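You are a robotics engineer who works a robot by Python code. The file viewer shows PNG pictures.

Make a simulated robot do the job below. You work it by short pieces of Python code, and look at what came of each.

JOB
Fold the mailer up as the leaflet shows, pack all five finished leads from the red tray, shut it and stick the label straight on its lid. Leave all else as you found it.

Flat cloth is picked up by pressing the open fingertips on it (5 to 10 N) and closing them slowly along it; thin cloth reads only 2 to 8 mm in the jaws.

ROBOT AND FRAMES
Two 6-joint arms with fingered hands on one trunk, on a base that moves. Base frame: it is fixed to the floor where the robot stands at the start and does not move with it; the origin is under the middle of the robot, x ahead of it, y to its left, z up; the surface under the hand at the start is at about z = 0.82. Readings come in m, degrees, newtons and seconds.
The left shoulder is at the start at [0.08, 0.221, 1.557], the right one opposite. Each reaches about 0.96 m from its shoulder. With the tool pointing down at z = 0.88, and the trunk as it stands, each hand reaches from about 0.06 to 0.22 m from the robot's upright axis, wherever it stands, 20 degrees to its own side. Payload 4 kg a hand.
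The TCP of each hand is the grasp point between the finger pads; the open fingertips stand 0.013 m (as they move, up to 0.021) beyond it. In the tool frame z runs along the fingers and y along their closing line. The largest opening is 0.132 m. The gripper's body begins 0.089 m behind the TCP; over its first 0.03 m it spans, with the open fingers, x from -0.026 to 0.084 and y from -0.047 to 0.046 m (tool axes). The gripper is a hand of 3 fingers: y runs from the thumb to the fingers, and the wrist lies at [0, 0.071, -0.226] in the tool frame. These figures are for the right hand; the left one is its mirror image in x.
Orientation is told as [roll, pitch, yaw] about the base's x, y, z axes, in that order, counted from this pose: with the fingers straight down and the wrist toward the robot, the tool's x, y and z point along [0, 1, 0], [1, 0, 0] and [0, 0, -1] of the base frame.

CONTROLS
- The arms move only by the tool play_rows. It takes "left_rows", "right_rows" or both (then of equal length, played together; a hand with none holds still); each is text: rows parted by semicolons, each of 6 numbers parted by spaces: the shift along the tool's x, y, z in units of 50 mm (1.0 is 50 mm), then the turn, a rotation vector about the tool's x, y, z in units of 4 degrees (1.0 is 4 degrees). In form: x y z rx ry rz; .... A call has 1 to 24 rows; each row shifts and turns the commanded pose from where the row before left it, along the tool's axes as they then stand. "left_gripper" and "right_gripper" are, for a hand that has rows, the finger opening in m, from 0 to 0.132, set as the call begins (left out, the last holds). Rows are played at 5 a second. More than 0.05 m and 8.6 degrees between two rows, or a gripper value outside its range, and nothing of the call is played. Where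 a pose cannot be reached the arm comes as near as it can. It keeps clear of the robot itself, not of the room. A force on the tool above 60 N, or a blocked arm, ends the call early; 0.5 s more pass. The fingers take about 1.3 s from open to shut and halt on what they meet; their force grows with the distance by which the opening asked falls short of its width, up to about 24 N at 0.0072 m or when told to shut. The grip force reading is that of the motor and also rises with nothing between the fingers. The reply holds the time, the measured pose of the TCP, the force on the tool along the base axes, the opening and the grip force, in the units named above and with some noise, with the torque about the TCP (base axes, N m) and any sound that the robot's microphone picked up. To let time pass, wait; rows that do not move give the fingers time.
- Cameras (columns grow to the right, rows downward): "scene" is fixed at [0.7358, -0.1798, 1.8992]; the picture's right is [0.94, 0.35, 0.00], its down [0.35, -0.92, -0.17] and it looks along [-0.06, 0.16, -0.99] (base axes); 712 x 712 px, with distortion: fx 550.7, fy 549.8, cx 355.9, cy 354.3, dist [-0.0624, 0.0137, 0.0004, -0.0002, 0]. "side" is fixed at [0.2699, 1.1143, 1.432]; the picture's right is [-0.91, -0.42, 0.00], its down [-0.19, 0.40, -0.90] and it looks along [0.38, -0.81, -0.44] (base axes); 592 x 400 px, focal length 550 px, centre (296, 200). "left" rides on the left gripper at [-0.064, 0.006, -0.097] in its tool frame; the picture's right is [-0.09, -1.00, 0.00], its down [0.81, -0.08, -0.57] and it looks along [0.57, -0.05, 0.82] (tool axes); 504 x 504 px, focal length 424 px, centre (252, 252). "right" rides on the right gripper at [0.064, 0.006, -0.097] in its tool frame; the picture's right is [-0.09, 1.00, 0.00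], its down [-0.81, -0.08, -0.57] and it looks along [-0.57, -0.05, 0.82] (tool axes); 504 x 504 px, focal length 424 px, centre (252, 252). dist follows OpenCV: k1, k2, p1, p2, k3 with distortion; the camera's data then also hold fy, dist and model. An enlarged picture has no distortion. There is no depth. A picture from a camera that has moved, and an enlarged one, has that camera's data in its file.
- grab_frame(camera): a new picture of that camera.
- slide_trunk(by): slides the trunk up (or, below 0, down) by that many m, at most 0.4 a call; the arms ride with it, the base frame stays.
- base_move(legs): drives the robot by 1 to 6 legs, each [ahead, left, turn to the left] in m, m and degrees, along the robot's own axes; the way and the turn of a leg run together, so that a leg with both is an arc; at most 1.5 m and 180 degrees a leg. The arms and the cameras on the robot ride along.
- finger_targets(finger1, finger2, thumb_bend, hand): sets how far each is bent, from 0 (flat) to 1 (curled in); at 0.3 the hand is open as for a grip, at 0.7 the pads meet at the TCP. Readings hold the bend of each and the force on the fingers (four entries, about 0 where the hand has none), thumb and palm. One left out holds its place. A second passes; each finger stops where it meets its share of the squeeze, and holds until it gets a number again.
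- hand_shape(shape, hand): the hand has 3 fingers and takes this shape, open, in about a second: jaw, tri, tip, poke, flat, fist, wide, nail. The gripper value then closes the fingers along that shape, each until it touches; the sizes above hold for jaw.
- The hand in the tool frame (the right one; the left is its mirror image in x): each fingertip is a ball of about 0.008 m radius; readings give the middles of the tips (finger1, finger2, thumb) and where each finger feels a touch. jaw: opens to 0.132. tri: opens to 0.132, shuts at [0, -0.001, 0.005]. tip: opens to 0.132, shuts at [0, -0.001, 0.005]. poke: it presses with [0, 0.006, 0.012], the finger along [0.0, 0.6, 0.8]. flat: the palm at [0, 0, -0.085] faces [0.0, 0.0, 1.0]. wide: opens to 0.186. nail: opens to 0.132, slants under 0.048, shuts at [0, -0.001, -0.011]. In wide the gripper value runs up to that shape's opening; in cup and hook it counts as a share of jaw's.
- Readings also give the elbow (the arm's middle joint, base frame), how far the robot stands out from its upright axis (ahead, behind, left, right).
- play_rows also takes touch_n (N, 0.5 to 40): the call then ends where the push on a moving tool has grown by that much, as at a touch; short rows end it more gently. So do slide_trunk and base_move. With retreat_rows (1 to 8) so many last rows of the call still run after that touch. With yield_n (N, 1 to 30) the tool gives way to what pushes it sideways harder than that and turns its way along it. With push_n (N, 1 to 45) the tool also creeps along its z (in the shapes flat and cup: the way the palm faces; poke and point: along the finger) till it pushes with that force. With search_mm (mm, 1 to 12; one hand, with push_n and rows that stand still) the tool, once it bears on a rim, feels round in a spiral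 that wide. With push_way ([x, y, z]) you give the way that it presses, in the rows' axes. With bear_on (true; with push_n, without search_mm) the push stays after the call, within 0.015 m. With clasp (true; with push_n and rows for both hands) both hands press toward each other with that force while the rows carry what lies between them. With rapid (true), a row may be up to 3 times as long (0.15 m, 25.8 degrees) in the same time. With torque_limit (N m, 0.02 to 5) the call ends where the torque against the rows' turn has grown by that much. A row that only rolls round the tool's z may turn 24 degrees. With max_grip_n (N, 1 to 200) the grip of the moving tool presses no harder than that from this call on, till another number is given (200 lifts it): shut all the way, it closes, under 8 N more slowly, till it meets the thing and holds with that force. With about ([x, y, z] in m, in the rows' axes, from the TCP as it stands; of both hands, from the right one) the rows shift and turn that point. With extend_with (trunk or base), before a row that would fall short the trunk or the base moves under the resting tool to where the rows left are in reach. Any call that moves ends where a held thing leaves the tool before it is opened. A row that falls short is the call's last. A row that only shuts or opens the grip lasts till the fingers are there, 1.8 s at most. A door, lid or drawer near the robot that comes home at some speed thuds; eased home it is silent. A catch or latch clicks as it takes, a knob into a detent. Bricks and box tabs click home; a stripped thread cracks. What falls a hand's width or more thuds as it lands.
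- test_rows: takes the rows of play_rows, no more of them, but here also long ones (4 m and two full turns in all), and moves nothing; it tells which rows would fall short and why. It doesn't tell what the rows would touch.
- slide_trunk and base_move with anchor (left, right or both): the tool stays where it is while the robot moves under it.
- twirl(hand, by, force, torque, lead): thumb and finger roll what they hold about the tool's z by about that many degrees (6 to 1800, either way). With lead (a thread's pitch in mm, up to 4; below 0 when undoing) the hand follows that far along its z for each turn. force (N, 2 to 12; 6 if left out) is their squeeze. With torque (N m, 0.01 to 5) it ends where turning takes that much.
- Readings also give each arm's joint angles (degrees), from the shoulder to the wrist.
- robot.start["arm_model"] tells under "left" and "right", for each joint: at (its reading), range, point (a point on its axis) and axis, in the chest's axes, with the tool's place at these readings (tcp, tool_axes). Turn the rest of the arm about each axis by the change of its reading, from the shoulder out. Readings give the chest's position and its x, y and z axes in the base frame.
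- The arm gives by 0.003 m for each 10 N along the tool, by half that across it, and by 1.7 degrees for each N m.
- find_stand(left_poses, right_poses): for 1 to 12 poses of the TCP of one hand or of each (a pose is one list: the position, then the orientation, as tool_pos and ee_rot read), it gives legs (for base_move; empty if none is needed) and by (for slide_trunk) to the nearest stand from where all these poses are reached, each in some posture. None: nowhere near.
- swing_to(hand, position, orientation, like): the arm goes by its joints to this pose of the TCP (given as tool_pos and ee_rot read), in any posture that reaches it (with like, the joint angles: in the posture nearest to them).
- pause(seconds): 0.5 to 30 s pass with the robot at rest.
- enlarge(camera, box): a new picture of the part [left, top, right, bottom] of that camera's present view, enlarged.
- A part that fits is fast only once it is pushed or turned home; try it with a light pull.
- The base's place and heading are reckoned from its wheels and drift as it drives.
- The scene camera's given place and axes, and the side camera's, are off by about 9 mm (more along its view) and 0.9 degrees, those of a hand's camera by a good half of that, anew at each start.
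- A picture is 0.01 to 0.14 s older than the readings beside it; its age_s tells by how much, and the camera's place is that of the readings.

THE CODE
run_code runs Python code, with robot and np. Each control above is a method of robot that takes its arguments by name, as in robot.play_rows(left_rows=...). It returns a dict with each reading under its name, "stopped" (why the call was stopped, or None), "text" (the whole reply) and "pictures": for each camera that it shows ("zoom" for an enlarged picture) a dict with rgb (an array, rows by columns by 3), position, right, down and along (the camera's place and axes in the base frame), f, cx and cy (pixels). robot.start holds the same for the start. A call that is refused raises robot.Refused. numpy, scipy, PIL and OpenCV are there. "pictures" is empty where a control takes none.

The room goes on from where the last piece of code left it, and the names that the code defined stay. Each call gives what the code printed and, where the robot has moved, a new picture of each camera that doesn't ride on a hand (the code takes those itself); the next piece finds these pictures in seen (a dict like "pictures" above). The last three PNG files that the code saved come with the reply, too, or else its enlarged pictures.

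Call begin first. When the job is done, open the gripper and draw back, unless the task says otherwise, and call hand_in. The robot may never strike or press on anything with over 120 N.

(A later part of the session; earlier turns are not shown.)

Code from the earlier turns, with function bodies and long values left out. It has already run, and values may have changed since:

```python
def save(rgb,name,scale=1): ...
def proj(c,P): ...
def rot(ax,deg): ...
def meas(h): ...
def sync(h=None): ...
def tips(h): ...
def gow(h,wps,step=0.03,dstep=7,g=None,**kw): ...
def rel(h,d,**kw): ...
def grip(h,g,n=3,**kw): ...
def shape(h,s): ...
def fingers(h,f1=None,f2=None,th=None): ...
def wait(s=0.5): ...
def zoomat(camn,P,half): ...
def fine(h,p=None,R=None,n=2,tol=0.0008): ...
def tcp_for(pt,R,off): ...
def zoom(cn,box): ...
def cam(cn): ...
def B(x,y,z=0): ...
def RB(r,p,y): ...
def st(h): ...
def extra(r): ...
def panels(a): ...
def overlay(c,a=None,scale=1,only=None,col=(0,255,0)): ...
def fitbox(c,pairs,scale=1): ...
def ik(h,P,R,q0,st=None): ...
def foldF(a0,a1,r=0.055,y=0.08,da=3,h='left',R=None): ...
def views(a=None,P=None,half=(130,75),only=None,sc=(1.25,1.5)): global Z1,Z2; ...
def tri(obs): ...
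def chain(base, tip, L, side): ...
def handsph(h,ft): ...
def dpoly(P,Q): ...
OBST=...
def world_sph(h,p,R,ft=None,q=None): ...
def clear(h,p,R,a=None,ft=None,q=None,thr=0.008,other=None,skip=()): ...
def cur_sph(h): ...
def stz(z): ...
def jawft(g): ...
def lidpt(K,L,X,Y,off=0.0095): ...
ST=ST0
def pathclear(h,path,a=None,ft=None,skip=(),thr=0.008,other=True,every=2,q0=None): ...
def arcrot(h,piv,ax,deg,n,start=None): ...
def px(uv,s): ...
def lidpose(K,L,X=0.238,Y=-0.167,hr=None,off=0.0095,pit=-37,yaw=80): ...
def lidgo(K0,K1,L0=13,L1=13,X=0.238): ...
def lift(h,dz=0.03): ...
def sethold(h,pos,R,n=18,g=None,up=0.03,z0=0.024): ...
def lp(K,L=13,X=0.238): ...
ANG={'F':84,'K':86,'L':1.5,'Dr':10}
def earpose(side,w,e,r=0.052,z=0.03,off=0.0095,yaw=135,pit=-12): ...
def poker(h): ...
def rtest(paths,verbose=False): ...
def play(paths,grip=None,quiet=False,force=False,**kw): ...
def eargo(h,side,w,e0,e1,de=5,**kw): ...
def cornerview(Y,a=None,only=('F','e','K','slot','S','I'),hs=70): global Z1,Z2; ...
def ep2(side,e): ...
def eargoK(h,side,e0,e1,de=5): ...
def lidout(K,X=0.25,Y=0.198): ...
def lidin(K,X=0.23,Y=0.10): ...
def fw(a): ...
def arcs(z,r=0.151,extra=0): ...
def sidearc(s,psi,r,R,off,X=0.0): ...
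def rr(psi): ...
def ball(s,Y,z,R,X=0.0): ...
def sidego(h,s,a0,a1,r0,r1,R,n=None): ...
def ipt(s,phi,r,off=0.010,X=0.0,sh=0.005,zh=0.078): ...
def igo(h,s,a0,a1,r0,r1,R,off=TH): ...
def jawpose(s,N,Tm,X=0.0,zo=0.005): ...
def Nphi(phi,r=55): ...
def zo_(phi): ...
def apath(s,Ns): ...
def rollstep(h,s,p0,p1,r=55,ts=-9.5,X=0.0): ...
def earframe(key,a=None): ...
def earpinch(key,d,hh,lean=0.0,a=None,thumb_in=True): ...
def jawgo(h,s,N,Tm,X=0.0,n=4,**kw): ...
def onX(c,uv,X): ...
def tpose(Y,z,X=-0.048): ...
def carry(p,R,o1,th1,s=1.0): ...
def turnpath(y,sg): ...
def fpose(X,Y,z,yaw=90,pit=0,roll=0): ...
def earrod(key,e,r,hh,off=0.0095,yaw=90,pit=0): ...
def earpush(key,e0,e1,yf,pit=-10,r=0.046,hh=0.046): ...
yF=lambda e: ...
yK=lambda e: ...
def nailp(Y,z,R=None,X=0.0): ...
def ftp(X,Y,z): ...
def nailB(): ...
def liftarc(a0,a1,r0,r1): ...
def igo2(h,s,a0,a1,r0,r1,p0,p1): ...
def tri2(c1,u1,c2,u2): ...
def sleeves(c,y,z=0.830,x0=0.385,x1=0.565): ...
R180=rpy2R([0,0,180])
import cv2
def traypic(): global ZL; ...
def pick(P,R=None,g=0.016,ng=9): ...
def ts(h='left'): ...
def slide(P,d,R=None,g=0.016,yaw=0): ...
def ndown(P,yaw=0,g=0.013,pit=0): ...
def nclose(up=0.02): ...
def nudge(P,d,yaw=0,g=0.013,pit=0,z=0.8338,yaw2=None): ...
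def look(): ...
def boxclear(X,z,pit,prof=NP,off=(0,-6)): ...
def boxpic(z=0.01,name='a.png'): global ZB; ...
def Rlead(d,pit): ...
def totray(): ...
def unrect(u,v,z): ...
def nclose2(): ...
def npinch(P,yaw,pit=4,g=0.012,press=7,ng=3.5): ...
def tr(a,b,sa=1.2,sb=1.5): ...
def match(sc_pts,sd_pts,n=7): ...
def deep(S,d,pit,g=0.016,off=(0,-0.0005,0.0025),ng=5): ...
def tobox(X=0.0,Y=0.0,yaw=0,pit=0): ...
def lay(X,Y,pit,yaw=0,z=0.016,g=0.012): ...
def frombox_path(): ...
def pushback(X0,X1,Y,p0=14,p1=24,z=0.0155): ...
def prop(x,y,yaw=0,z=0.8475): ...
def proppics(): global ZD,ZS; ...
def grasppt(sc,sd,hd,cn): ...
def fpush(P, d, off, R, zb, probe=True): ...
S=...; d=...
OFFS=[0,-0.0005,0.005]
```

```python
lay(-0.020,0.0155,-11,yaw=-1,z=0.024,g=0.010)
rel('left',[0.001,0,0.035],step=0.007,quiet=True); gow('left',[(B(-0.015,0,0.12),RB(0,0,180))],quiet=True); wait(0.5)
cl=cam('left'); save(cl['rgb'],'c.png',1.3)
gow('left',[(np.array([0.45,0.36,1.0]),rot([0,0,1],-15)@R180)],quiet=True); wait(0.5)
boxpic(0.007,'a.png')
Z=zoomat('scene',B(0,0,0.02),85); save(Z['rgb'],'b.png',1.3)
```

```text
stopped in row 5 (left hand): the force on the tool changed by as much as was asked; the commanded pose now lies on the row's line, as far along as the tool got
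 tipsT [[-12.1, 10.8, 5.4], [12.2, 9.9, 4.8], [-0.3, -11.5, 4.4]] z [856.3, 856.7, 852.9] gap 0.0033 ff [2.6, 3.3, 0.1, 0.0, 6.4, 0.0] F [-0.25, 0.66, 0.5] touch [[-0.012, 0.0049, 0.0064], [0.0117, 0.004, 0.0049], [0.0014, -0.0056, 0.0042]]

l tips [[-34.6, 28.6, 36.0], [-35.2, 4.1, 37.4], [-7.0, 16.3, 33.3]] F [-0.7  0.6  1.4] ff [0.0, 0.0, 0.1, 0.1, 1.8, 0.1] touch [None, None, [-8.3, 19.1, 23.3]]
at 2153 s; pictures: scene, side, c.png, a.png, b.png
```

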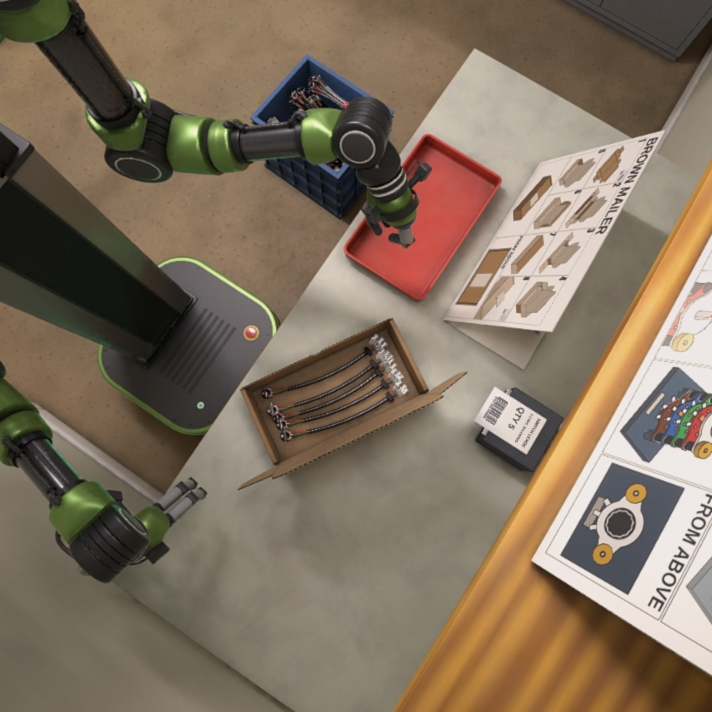

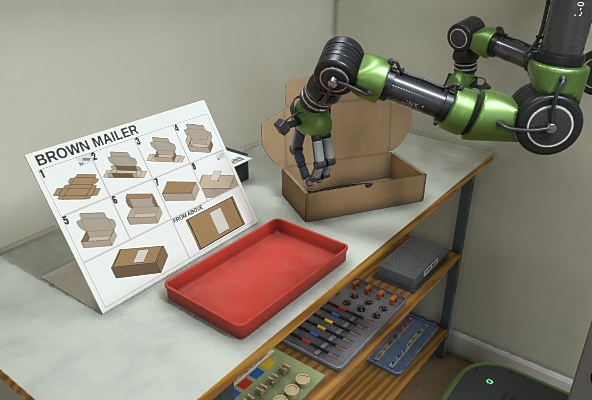

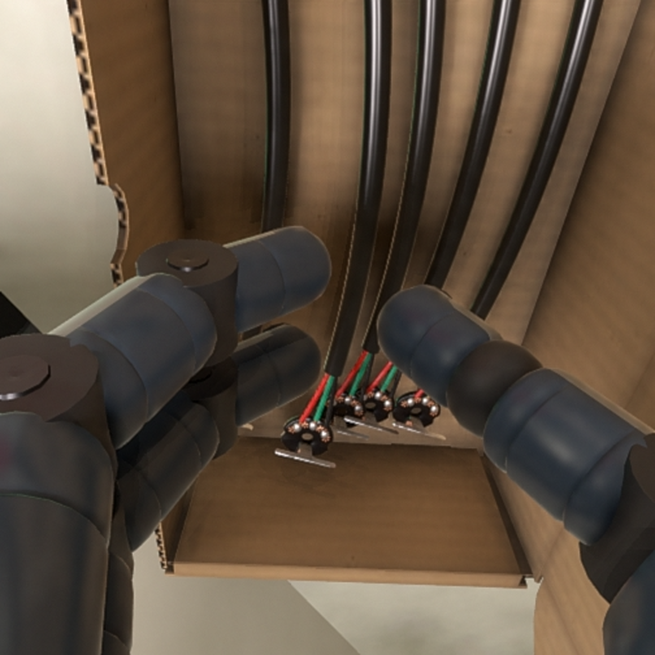

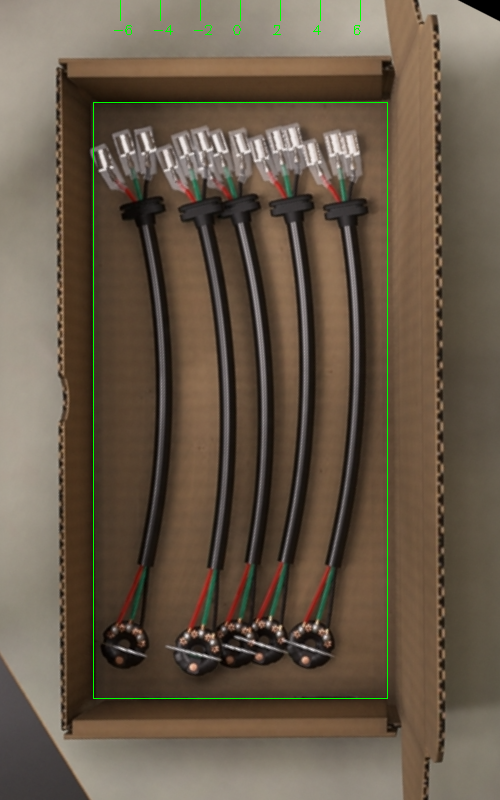

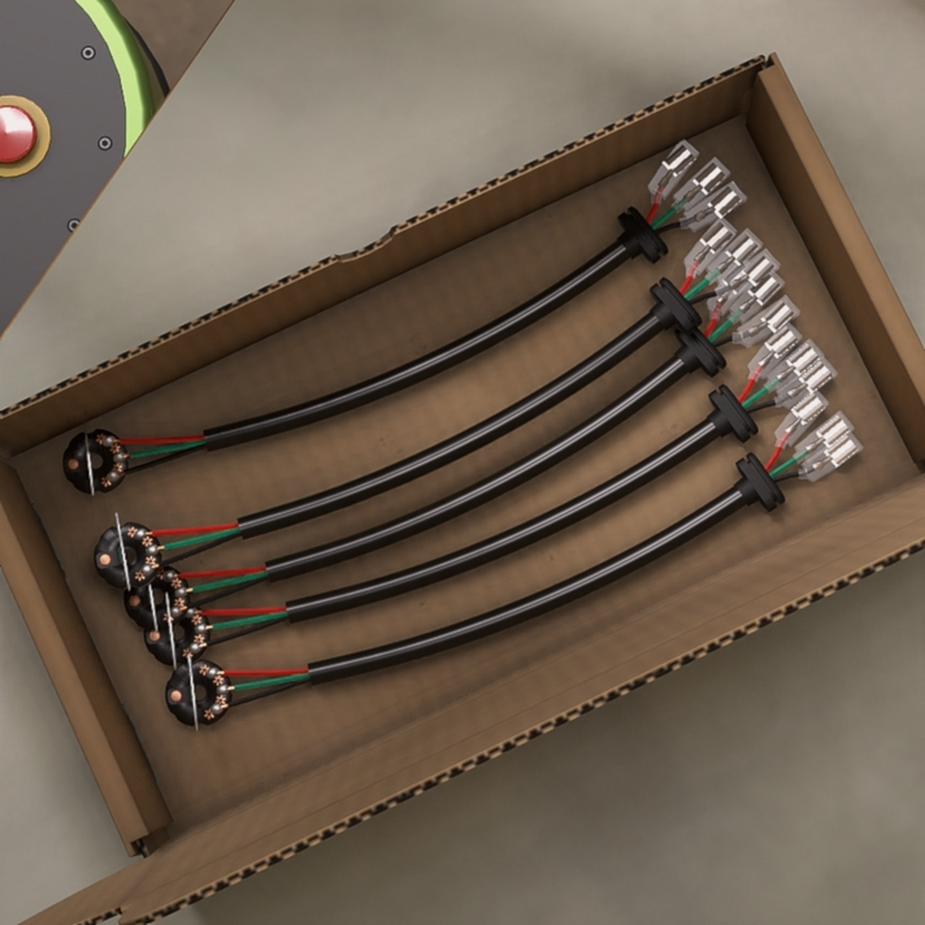

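```python
grip('left',0.10,8); sync('left'); ts(); b0=ST['left_bend']; print(b0)
for b in (0.42,0.46,0.50,0.54,0.58):
    fingers('left',b,b,None); sync('left'); print(b); ts()
grip('left',0.10,6); sync('left'); ts()
p,R=meas('left'); Z=zoomat('side',p+[0,0,0.035],55); im=Z['rgb'].copy()
for y in range(-80,81,20):
    pts=np.array([p+R@np.array([-12,y,z])/1000 for z in (-90,10)]); uv=proj(Z,pts); cv2.line(im,tuple(np.int32(uv[0])),tuple(np.int32(uv[1])),(0,255,0) if y else (255,255,0),1)
for z in range(-90,11,20):
    pts=np.array([p+R@np.array([-12,y,z])/1000 for y in (-80,80)]); uv=proj(Z,pts); cv2.line(im,tuple(np.int32(uv[0])),tuple(np.int32(uv[1])),(0,255,0),1)
for t in proj(Z,tips('left')): cv2.circle(im,tuple(np.int32(t)),3,(255,0,255),-1)
save(im,'a.png',1.5)
```

```text
tipsT [[-11.9, 58.4, 5.7], [11.3, 58.2, 5.3], [0.6, -58.6, 4.7]] z [992.6, 993.0, 994.0] gap 0.1003 ff [0.0, 0.0, 0.0, 0.0, 0.0, 0.0] F [0.46, -0.21, -0.5] touch None
[0.4, 0.4, 0.4]
0.42
 tipsT [[-12.0, 55.5, 5.5], [11.7, 54.5, 5.4], [0.6, -58.6, 4.7]] z [992.8, 992.9, 994.0] gap 0.0996 ff [0.0, 0.0, 0.0, 0.1, 0.1, 0.0] F [-0.13, 0.59, 0.2] touch None
0.46
 tipsT [[-12.4, 48.9, 6.4], [11.9, 48.9, 6.6], [0.6, -58.6, 4.7]] z [992.0, 991.7, 994.0] gap 0.0933 ff [0.1, 0.0, 0.0, 0.1, 0.0, 0.0] F [0.18, 0.55, -0.3] touch None
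0.5
 tipsT [[-12.1, 41.1, 5.8], [11.7, 40.5, 6.5], [0.6, -58.6, 4.7]] z [992.6, 991.8, 994.0] gap 0.086 ff [0.0, 0.0, 0.0, 0.0, 0.0, 0.0] F [0.95, 0.31, -0.8] touch None
0.54
 tipsT [[-13.0, 34.8, 4.8], [11.3, 35.1, 4.9], [0.6, -58.6, 4.7]] z [993.6, 993.5, 994.0] gap 0.0795 ff [0.0, 0.0, 0.0, 0.0, 0.0, 0.1] F [0.38, -0.33, -0.3] touch None
0.58
 tipsT [[-12.0, 30.0, 5.6], [11.8, 30.4, 4.8], [0.6, -58.6, 4.7]] z [992.9, 993.6, 993.9] gap 0.0744 ff [0.1, 0.1, 0.1, 0.0, 0.1, 0.1] F [0.16, -0.27, 0.0] touch None
 tipsT [[-12.8, 57.3, 6.3], [12.7, 57.7, 4.9], [0.6, -58.6, 4.7]] z [992.0, 993.4, 994.0] gap 0.0998 ff [0.1, 0.0, 0.0, 0.1, 0.0, 0.1] F [-0.49, -0.11, -0.7] touch None
at 2162 s; pictures: scene, side, a.png
```

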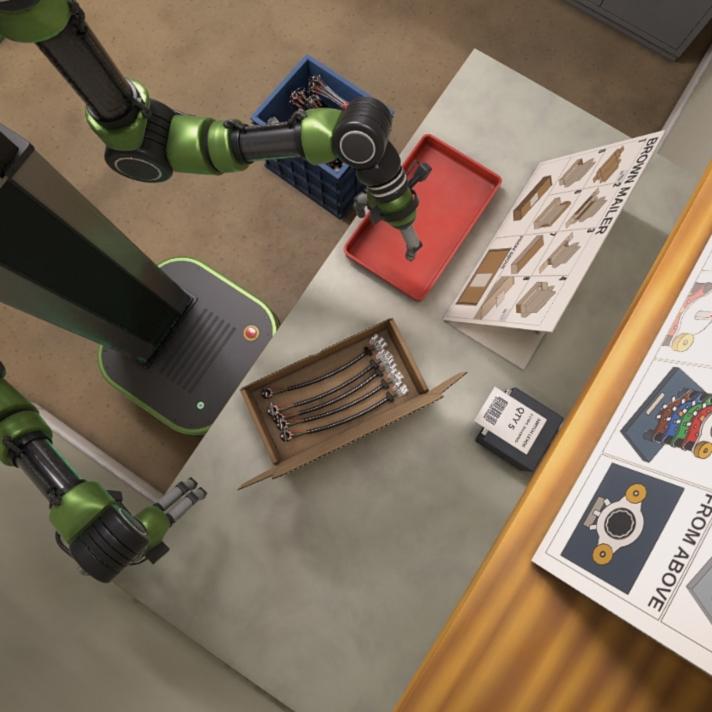

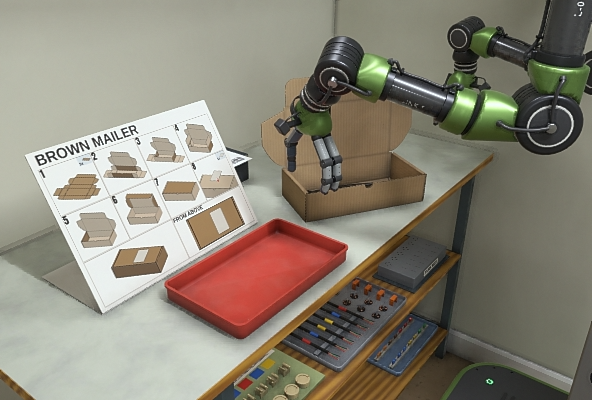

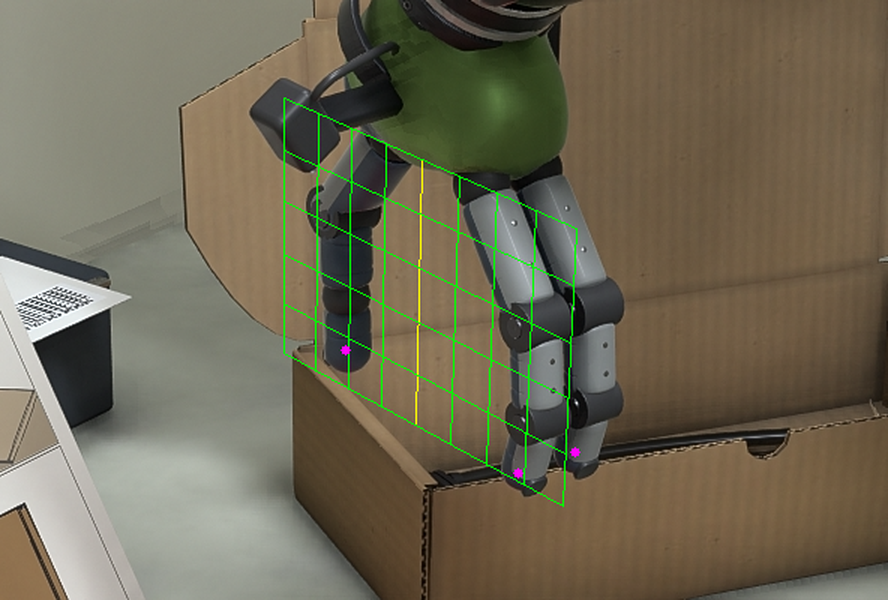

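```python
fingers('left',0.40,0.40,0.52); sync('left'); ts()
offF=[0,0.058,0.0055]; R=RB(0,6,180)
wps=[(tcp_for(B(-0.051,0.05,0.13),R,offF),R),(tcp_for(B(-0.0515,0.012,0.10),R,offF),R)]
gow('left',wps,quiet=True); fine('left'); st('left')
r=gow('left',[(tcp_for(B(-0.0515,0.012,0.03),R,offF),R)],step=0.005,touch_n=3,quiet=True); print(extra(r)); fine('left'); st('left')
r=gow('left',[(tcp_for(B(-0.0515,0.012,0.0140),R,offF),R)],step=0.002,touch_n=3,quiet=True); wait(0.5); print(extra(r)); st('left')
cl=cam('left'); save(cl['rgb'],'c.png',1.3)
```

```text
tipsT [[-12.8, 57.3, 6.3], [12.7, 57.7, 4.9], [0.5, -41.9, 4.9]] z [992.0, 993.4, 993.7] gap 0.0844 ff [0.0, 0.0, 0.0, 0.0, 0.0, 0.1] F [0.31, -0.03, -0.1] touch None
l tips [[-50.4, 22.2, 98.8], [-50.9, -3.3, 100.2], [45.9, 9.3, 111.8]] F [ 0.6 -0.1  0.1] ff [0.0, 0.1, 0.0, 0.0, 0.0, 0.1] touch None

l tips [[-51.3, 24.6, 29.2], [-51.8, -0.9, 30.6], [45.0, 11.6, 42.2]] F [-0.1  0.1 -0.1] ff [0.0, 0.0, 0.0, 0.0, 0.1, 0.1] touch None

l tips [[-50.5, 22.9, 12.5], [-51.0, -2.6, 13.9], [45.8, 9.9, 25.3]] F [-0.1  0.7  0.5] ff [0.0, 0.1, 0.0, 0.0, 0.0, 0.1] touch None
at 2174 s; pictures: scene, side, c.png
```

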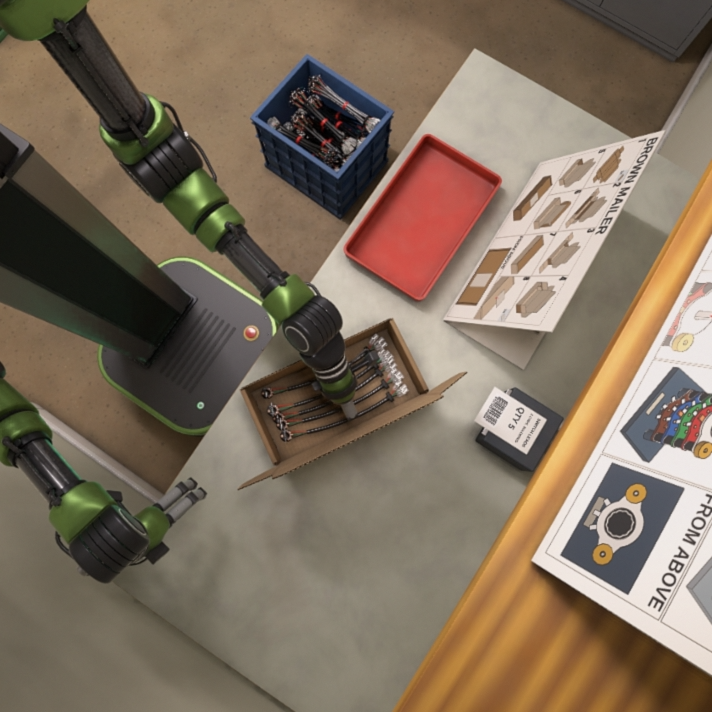

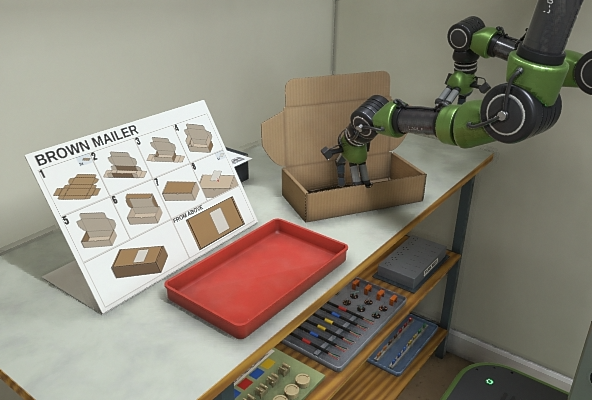

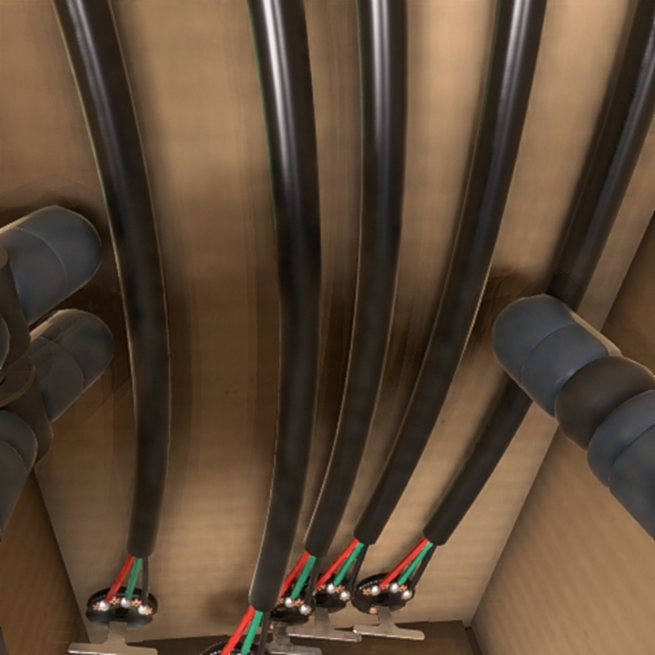

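```python
for b in (0.425,0.45,0.475,0.50,0.525):
    fingers('left',b,b,None); sync('left'); st('left')
    if max(ST['left_finger forces'][:2])>2.0: break
cl=cam('left'); save(cl['rgb'],'c.png',1.3); boxpic(0.007,'a.png')
```

```text
l tips [[-47.6, 22.6, 13.8], [-47.6, -2.6, 14.4], [45.7, 10.0, 25.3]] F [ 0.1 -0.  -0.1] ff [0.1, 0.0, 0.0, 0.0, 0.0, 0.0] touch None
l tips [[-43.7, 21.4, 14.6], [-42.9, -2.3, 14.7], [45.7, 10.0, 25.3]] F [-0.9  0.  -0.1] ff [0.2, 0.1, 0.0, 0.0, 0.0, 0.0] touch None
l tips [[-40.1, 22.5, 14.7], [-39.7, -1.7, 15.4], [45.7, 10.0, 25.3]] F [ 0.1 -0.1 -0.4] ff [0.1, 0.1, 0.1, 0.0, 0.0, 0.0] touch None
l tips [[-34.4, 22.1, 15.2], [-34.6, -2.0, 15.6], [45.7, 10.0, 25.3]] F [0.4 0.3 0.7] ff [0.1, 0.2, 0.1, 0.0, 0.0, 0.0] touch None
l tips [[-31.1, 21.5, 16.4], [-32.0, -1.2, 16.1], [45.7, 10.0, 25.4]] F [-0.7  0.  -0.2] ff [0.2, 0.0, 0.0, 0.0, 0.1, 0.0] touch None
at 2179 s; pictures: scene, side, c.png, a.png
```

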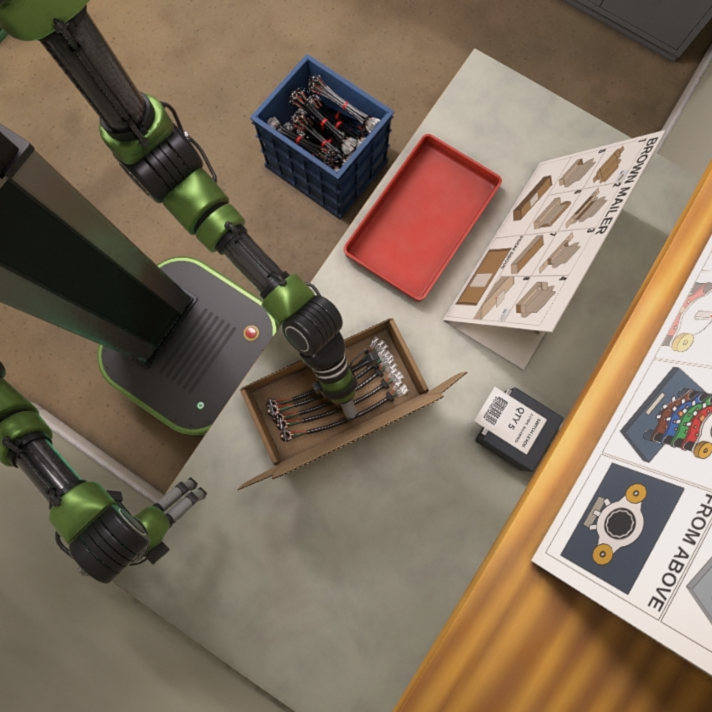

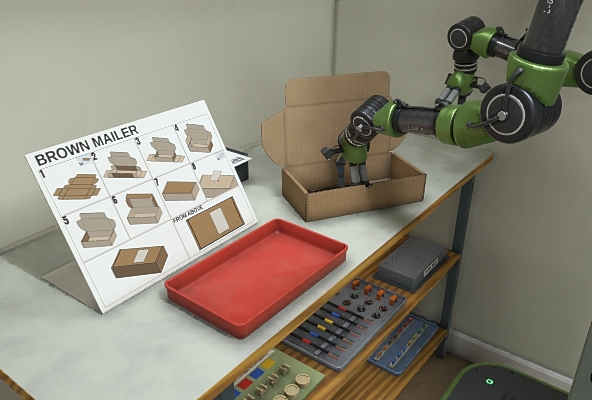

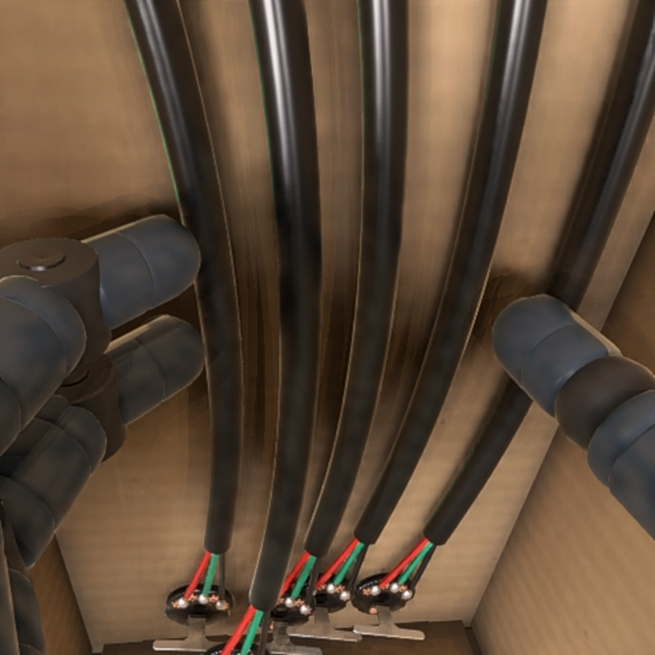

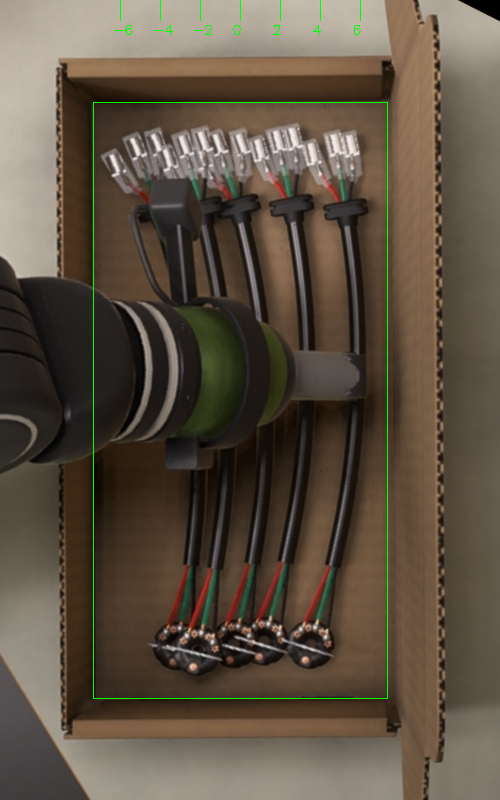

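```python
fingers('left',0.44,0.44,None); sync('left')
rel('left',[0,0,0.03],step=0.008,quiet=True)
fingers('left',0.41,0.41,None); sync('left')
gow('left',[(tcp_for(B(-0.0515,0.062,0.045),R,offF),R)],step=0.015,quiet=True); fine('left'); st('left')
r=gow('left',[(tcp_for(B(-0.0515,0.062,0.0138),R,offF),R)],step=0.002,touch_n=3,quiet=True); wait(0.5); print(extra(r)); st('left')
if not r['stopped']:
  for b in (0.435,0.46,0.485,0.51):
    fingers('left',b,b,None); sync('left'); st('left')
    if max(ST['left_finger forces'][:2])>2.0: break
cl=cam('left'); save(cl['rgb'],'c.png',1.3); boxpic(0.007,'a.png')
```

```text
l tips [[-48.3, 75.5, 44.6], [-49.4, 50.6, 46.6], [45.9, 62.4, 56.9]] F [0.1 0.6 0.1] ff [0.1, 0.0, 0.1, 0.0, 0.1, 0.0] touch None

l tips [[-48.9, 75.9, 15.2], [-50.0, 51.0, 17.2], [45.3, 62.8, 27.7]] F [0.2 0.2 0.2] ff [0.1, 0.1, 0.0, 0.1, 0.0, 0.0] touch None
l tips [[-46.9, 75.3, 15.7], [-46.7, 50.9, 16.9], [45.2, 62.8, 27.6]] F [ 0.2 -1.2 -0.3] ff [0.0, 0.1, 0.0, 0.1, 0.0, 0.0] touch None
l tips [[-41.8, 74.6, 15.7], [-41.8, 51.1, 16.8], [45.2, 62.8, 27.6]] F [ 1.2 -0.2 -0.1] ff [0.1, 0.1, 0.0, 0.1, 0.0, 0.1] touch None
l tips [[-39.4, 75.9, 17.6], [-38.1, 51.3, 17.5], [45.2, 62.8, 27.7]] F [ 0.1 -0.3  0.5] ff [0.2, 0.0, 0.0, 0.0, 0.0, 0.0] touch None
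l tips [[-33.9, 75.3, 17.5], [-33.8, 51.1, 18.1], [45.2, 62.8, 27.7]] F [ 0.3 -0.   0.3] ff [0.2, 0.1, 0.0, 0.1, 0.0, 0.1] touch None
at 2192 s; pictures: scene, side, c.png, a.png
```

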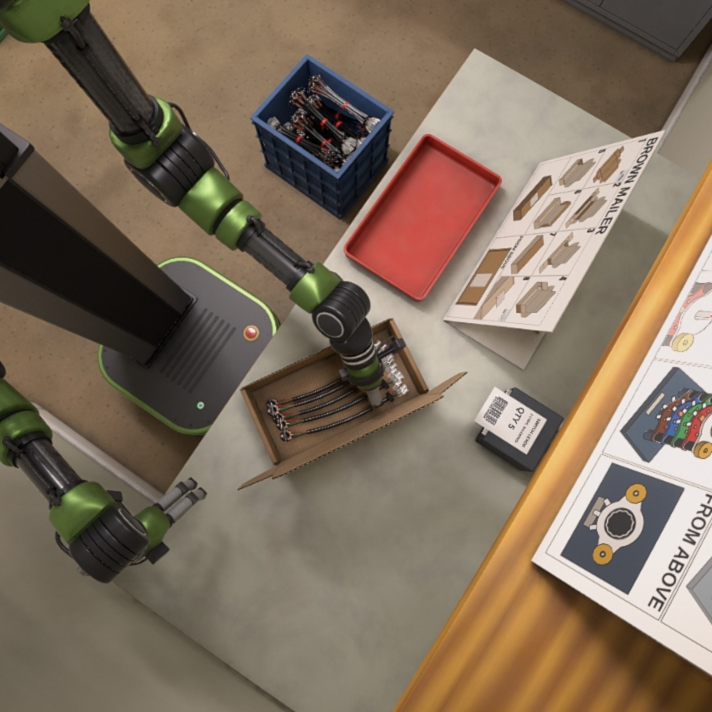

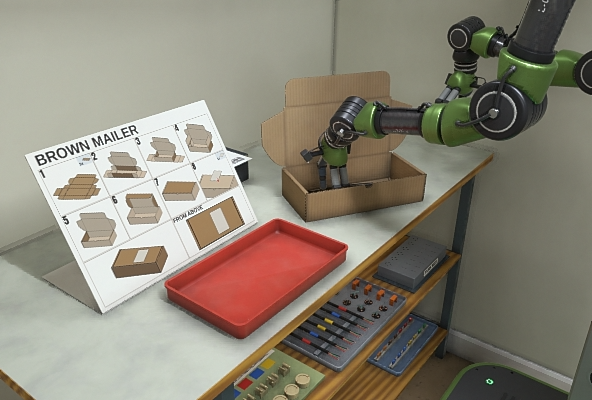

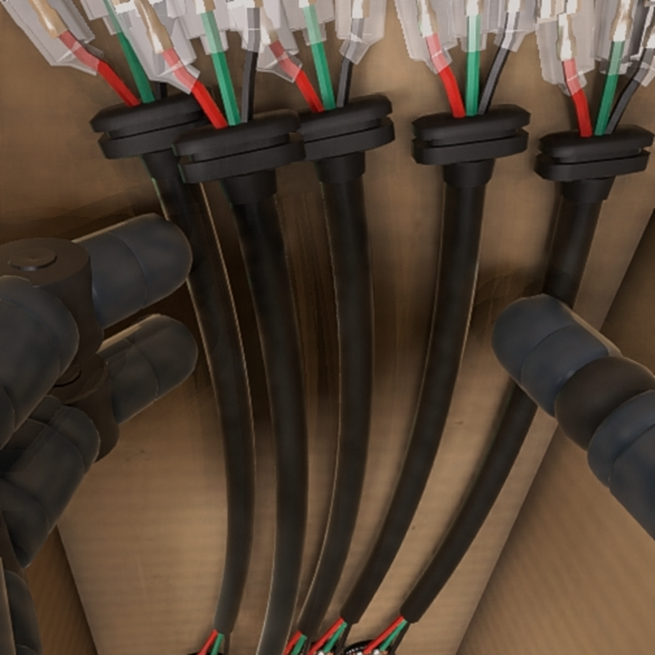

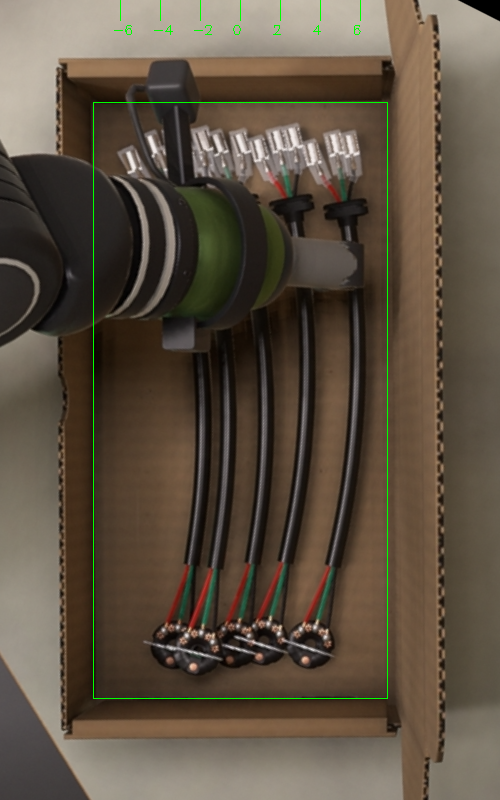

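```python
r=rel('left',[0,0,-0.002],step=0.002,quiet=True); wait(0.5); st('left')
for b in (0.53,0.545):
    fingers('left',b,b,None); sync('left'); st('left')
fingers('left',0.49,0.49,None); sync('left')
rel('left',[0,0,0.04],step=0.008,quiet=True); rel('left',[0,0,0.07],step=0.015,quiet=True)
grip('left',0.04,5); 
gow('left',[(np.array([0.45,0.36,1.0]),rot([0,0,1],-15)@R180)],quiet=True); wait(0.5)
boxpic(0.007,'a.png'); boxpic(0.076,'b.png')
Z=zoom('scene',[440,120,680,360]); save(Z['rgb'],'c.png',1.3)
```

```text
l tips [[-33.8, 73.7, 15.5], [-35.2, 49.7, 15.2], [43.9, 61.3, 24.5]] F [-1.1 -0.8  2. ] ff [1.7, 0.1, 0.0, 0.0, 0.0, 0.0] touch [[-30.0, 74.7, 10.7], None, None]
l tips [[-31.2, 73.9, 15.3], [-31.8, 50.2, 15.0], [44.1, 61.2, 24.3]] F [-0.4 -0.8  0.5] ff [0.4, 0.1, 0.1, 0.0, 0.0, 0.0] touch [[-25.7, 74.6, 9.6], None, None]
l tips [[-28.8, 73.9, 15.6], [-29.8, 49.0, 15.5], [44.5, 61.2, 24.5]] F [ 0.4  0.2 -0.9] ff [0.3, 0.0, 0.1, 0.0, 0.0, 0.1] touch [[-23.4, 74.5, 10.4], None, None]
at 2204 s; pictures: scene, side, a.png, b.png, c.png
```

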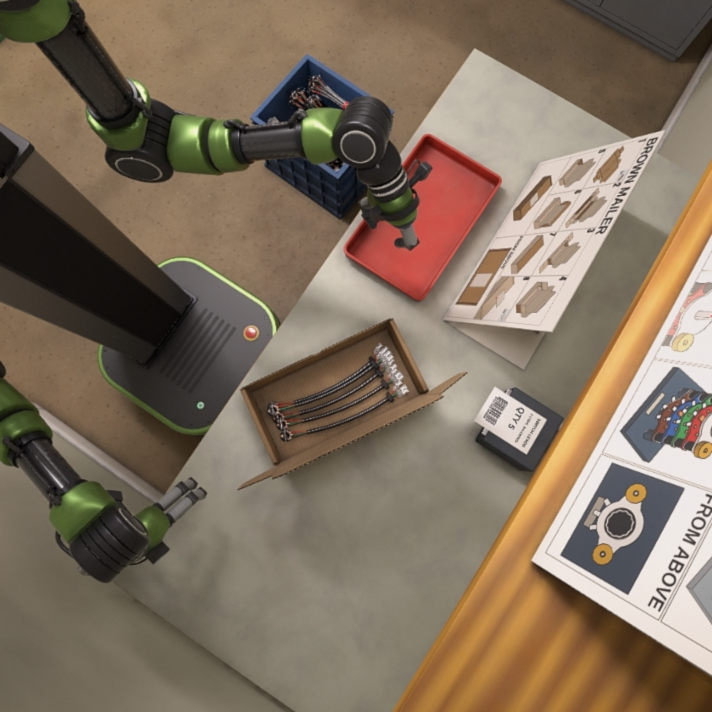

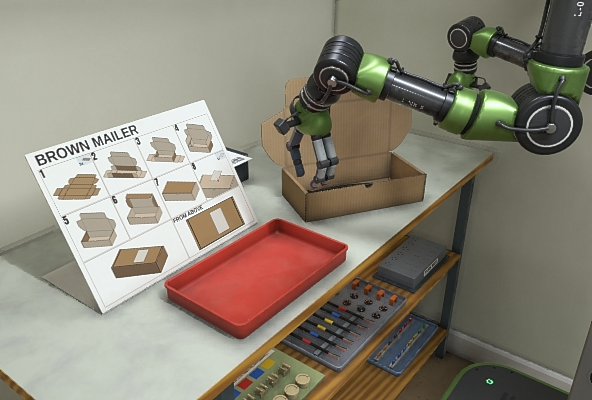

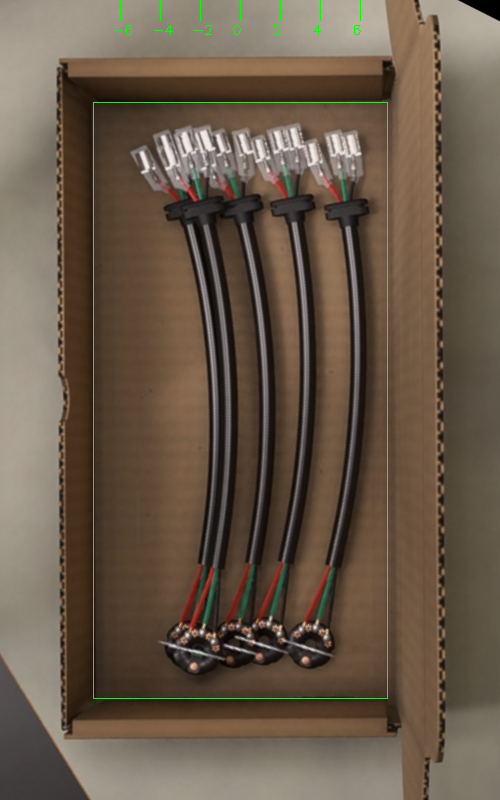

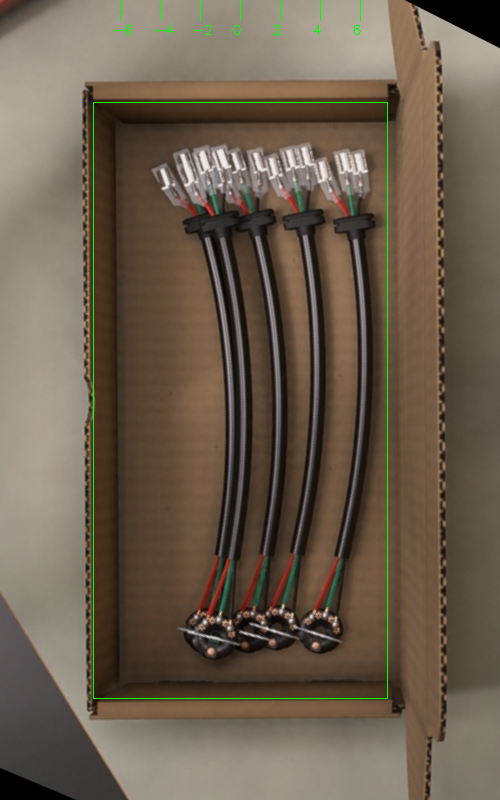

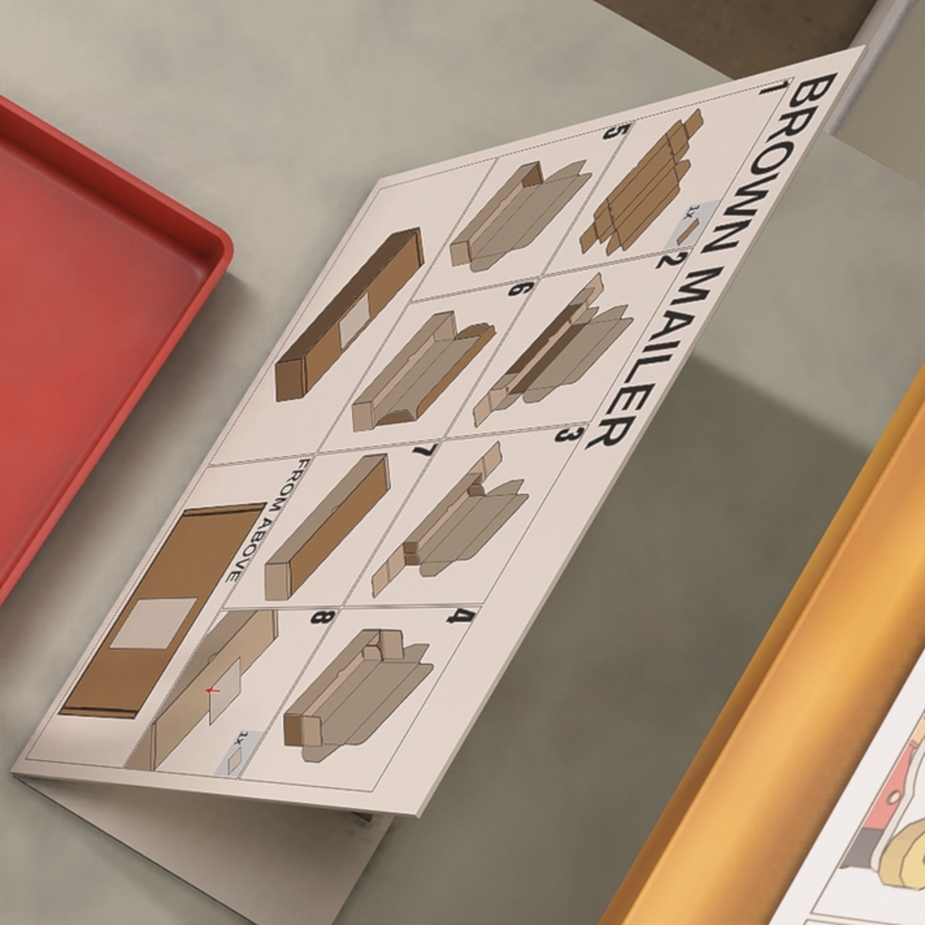

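```python
gow('left',[(np.array([0.42,0.52,1.08]),R180)],quiet=True); wait(0.5)
ZD=zoomat('side',B(0.06,0,0.14),85); ZS=zoomat('scene',B(0.04,0,0.12),135)
print(ST['robot x, y, heading'],ST['chest position'],ST['stands out'],ST['trunk travel left (down, up)'],OBST)
save(ZD['rgb'],'a.png',2); save(ZS['rgb'],'b.png',1.4)
```

```text
[0.1459, -0.0508, -12.5] [0.0026, -0.0016, 1.533] [0.49, 0.29, 0.611, 0.325] [-0.786, 0.054] {'leaflet': array([[0.62 , 0.327, 0.825],
       [0.769, 0.329, 1.085],
       [0.76 , 0.745, 1.085],
       [0.615, 0.745, 0.825]]), 'wall': array([[-0.5  , -0.475,  0.   ],
       [ 1.1  , -0.475,  0.   ],
       [ 1.1  , -0.475,  2.   ],
       [-0.5  , -0.475,  2.   ]]), 'table': array([[ 0.346, -0.457,  0.82 ],
       [ 1.   , -0.457,  0.82 ],
       [ 1.   ,  0.9  ,  0.82 ],
       [ 0.346,  0.9  ,  0.82 ]]), 'tray': array([[0.365, 0.322, 0.855],
       [0.565, 0.322, 0.855],
       [0.565, 0.65 , 0.855],
       [0.365, 0.65 , 0.855]]), 'stand': array([[0.76 , 0.145, 0.885],
       [0.92 , 0.145, 0.885],
       [0.92 , 0.275, 0.885],
       [0.76 , 0.275, 0.885]])}
at 2207 s; pictures: scene, side, a.png, b.png
```

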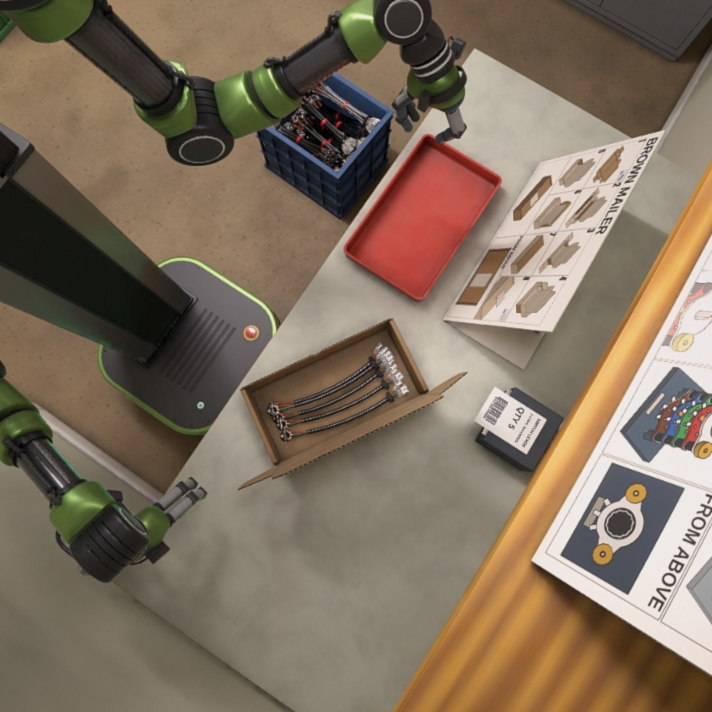

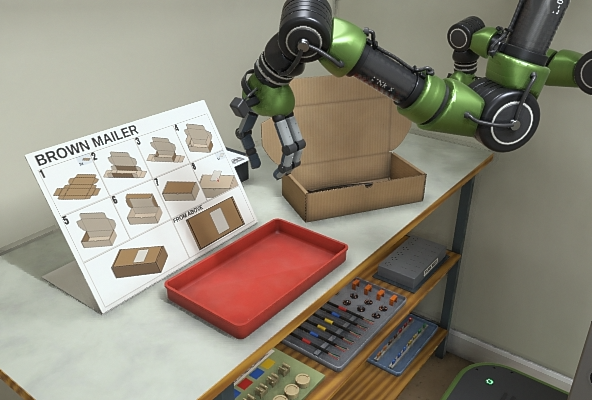

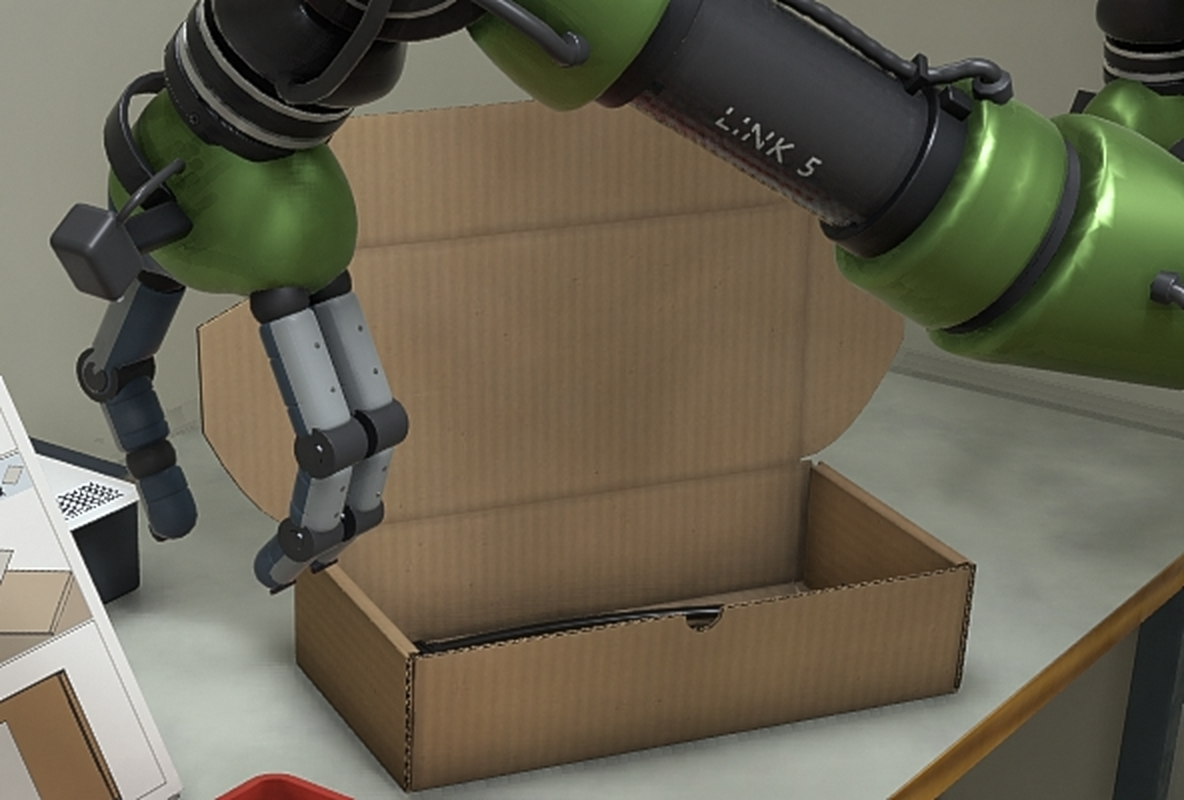

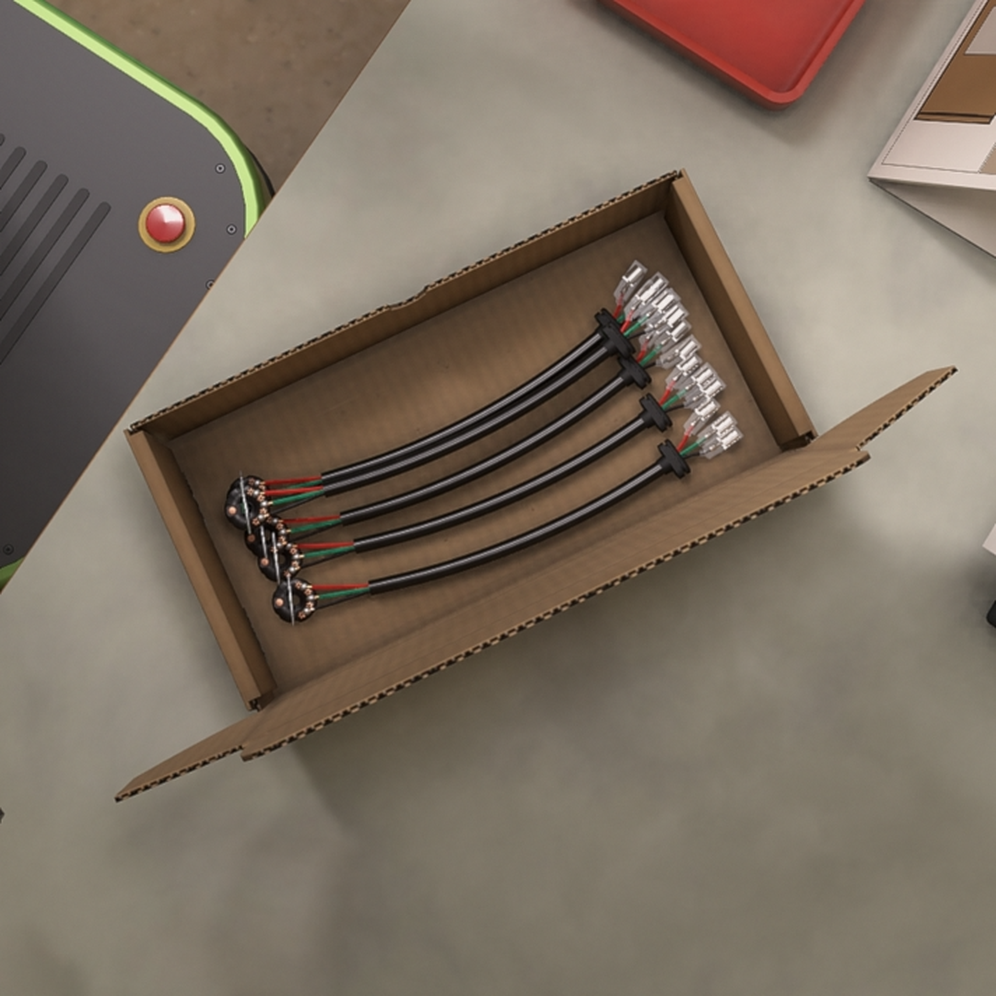

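```python
gow('left',[(np.array([0.50,0.60,0.93]),R180)],quiet=True); wait(0.5)
ZD=zoomat('side',B(0.06,0,0.14),85); ZS=zoomat('scene',B(0.04,0,0.12),135)
fitbox(ZS,[((-76.5,158,75),(683,171)),((-76.5,-158,75),(126,432)),((73,158,76),(815,432)),((73,-158,76),(248,703))],1.4)
o1=overlay(ZD,None,2); o2=overlay(ZS,None,1.4)
save(o1,'a.png',1); save(o2,'b.png',1)
P=panels(ANG); print(type(P)); 
try:
    for k,v in P.items():
        if k in ('L','T','Dl','Dr','K','F'): print(k,(np.array(v)*1000).round(1).tolist())
except Exception as e: print(e)
print(ANG)
```

```text
box [  0.519    0.0801 -31.2427] [ 0.7  2.   1.9  0.7 -2.  -1.9 -0.6 -0.7]
<class 'dict'>
F [[-76.5, -155.0, 2.5], [-76.5, -155.0, 75.5], [-76.5, -11.0, 75.5], [-76.5, 0.0, 65.0], [-76.5, 11.0, 75.5], [-76.5, 155.0, 75.5], [-76.5, 155.0, 2.5]]
K [[76.5, -155.0, 2.5], [77.1, -155.0, 75.5], [77.1, 155.0, 75.5], [76.5, 155.0, 2.5]]
L [[77.1, -147.5, 75.5], [99.3, -147.5, 223.8], [99.3, 147.5, 223.8], [77.1, 147.5, 75.5]]
T [[99.3, -142.0, 223.8], [98.9, -142.0, 270.3], [98.8, -136.0, 284.3], [98.7, -122.0, 290.3], [98.7, 122.0, 290.3], [98.8, 136.0, 284.3], [98.9, 142.0, 270.3], [99.3, 142.0, 223.8]]
Dl [[77.5, 147.5, 78.0], [75.6, 162.8, 83.3], [74.6, 179.5, 96.6], [74.8, 195.3, 116.8], [75.9, 210.0, 141.9], [84.0, 210.0, 196.3], [98.2, 147.5, 216.4]]
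Dr [[77.5, -147.5, 78.0], [77.4, -163.0, 83.0], [78.5, -180.0, 96.0], [80.6, -195.9, 115.9], [83.5, -210.9, 140.8], [91.7, -210.9, 195.2], [98.2, -147.5, 216.4]]
{'F': 90, 'K': 89.5, 'L': -8, 'Dr': 3, 'eFr': 90, 'eKr': 90, 'eFl': 89, 'eKl': 89, 'Dl': 10, 'Sl': 90, 'Il': 180, 'Ir': 180, 'Sr': 90, 'T': 9}
at 2210 s; pictures: scene, side, a.png, b.png
```

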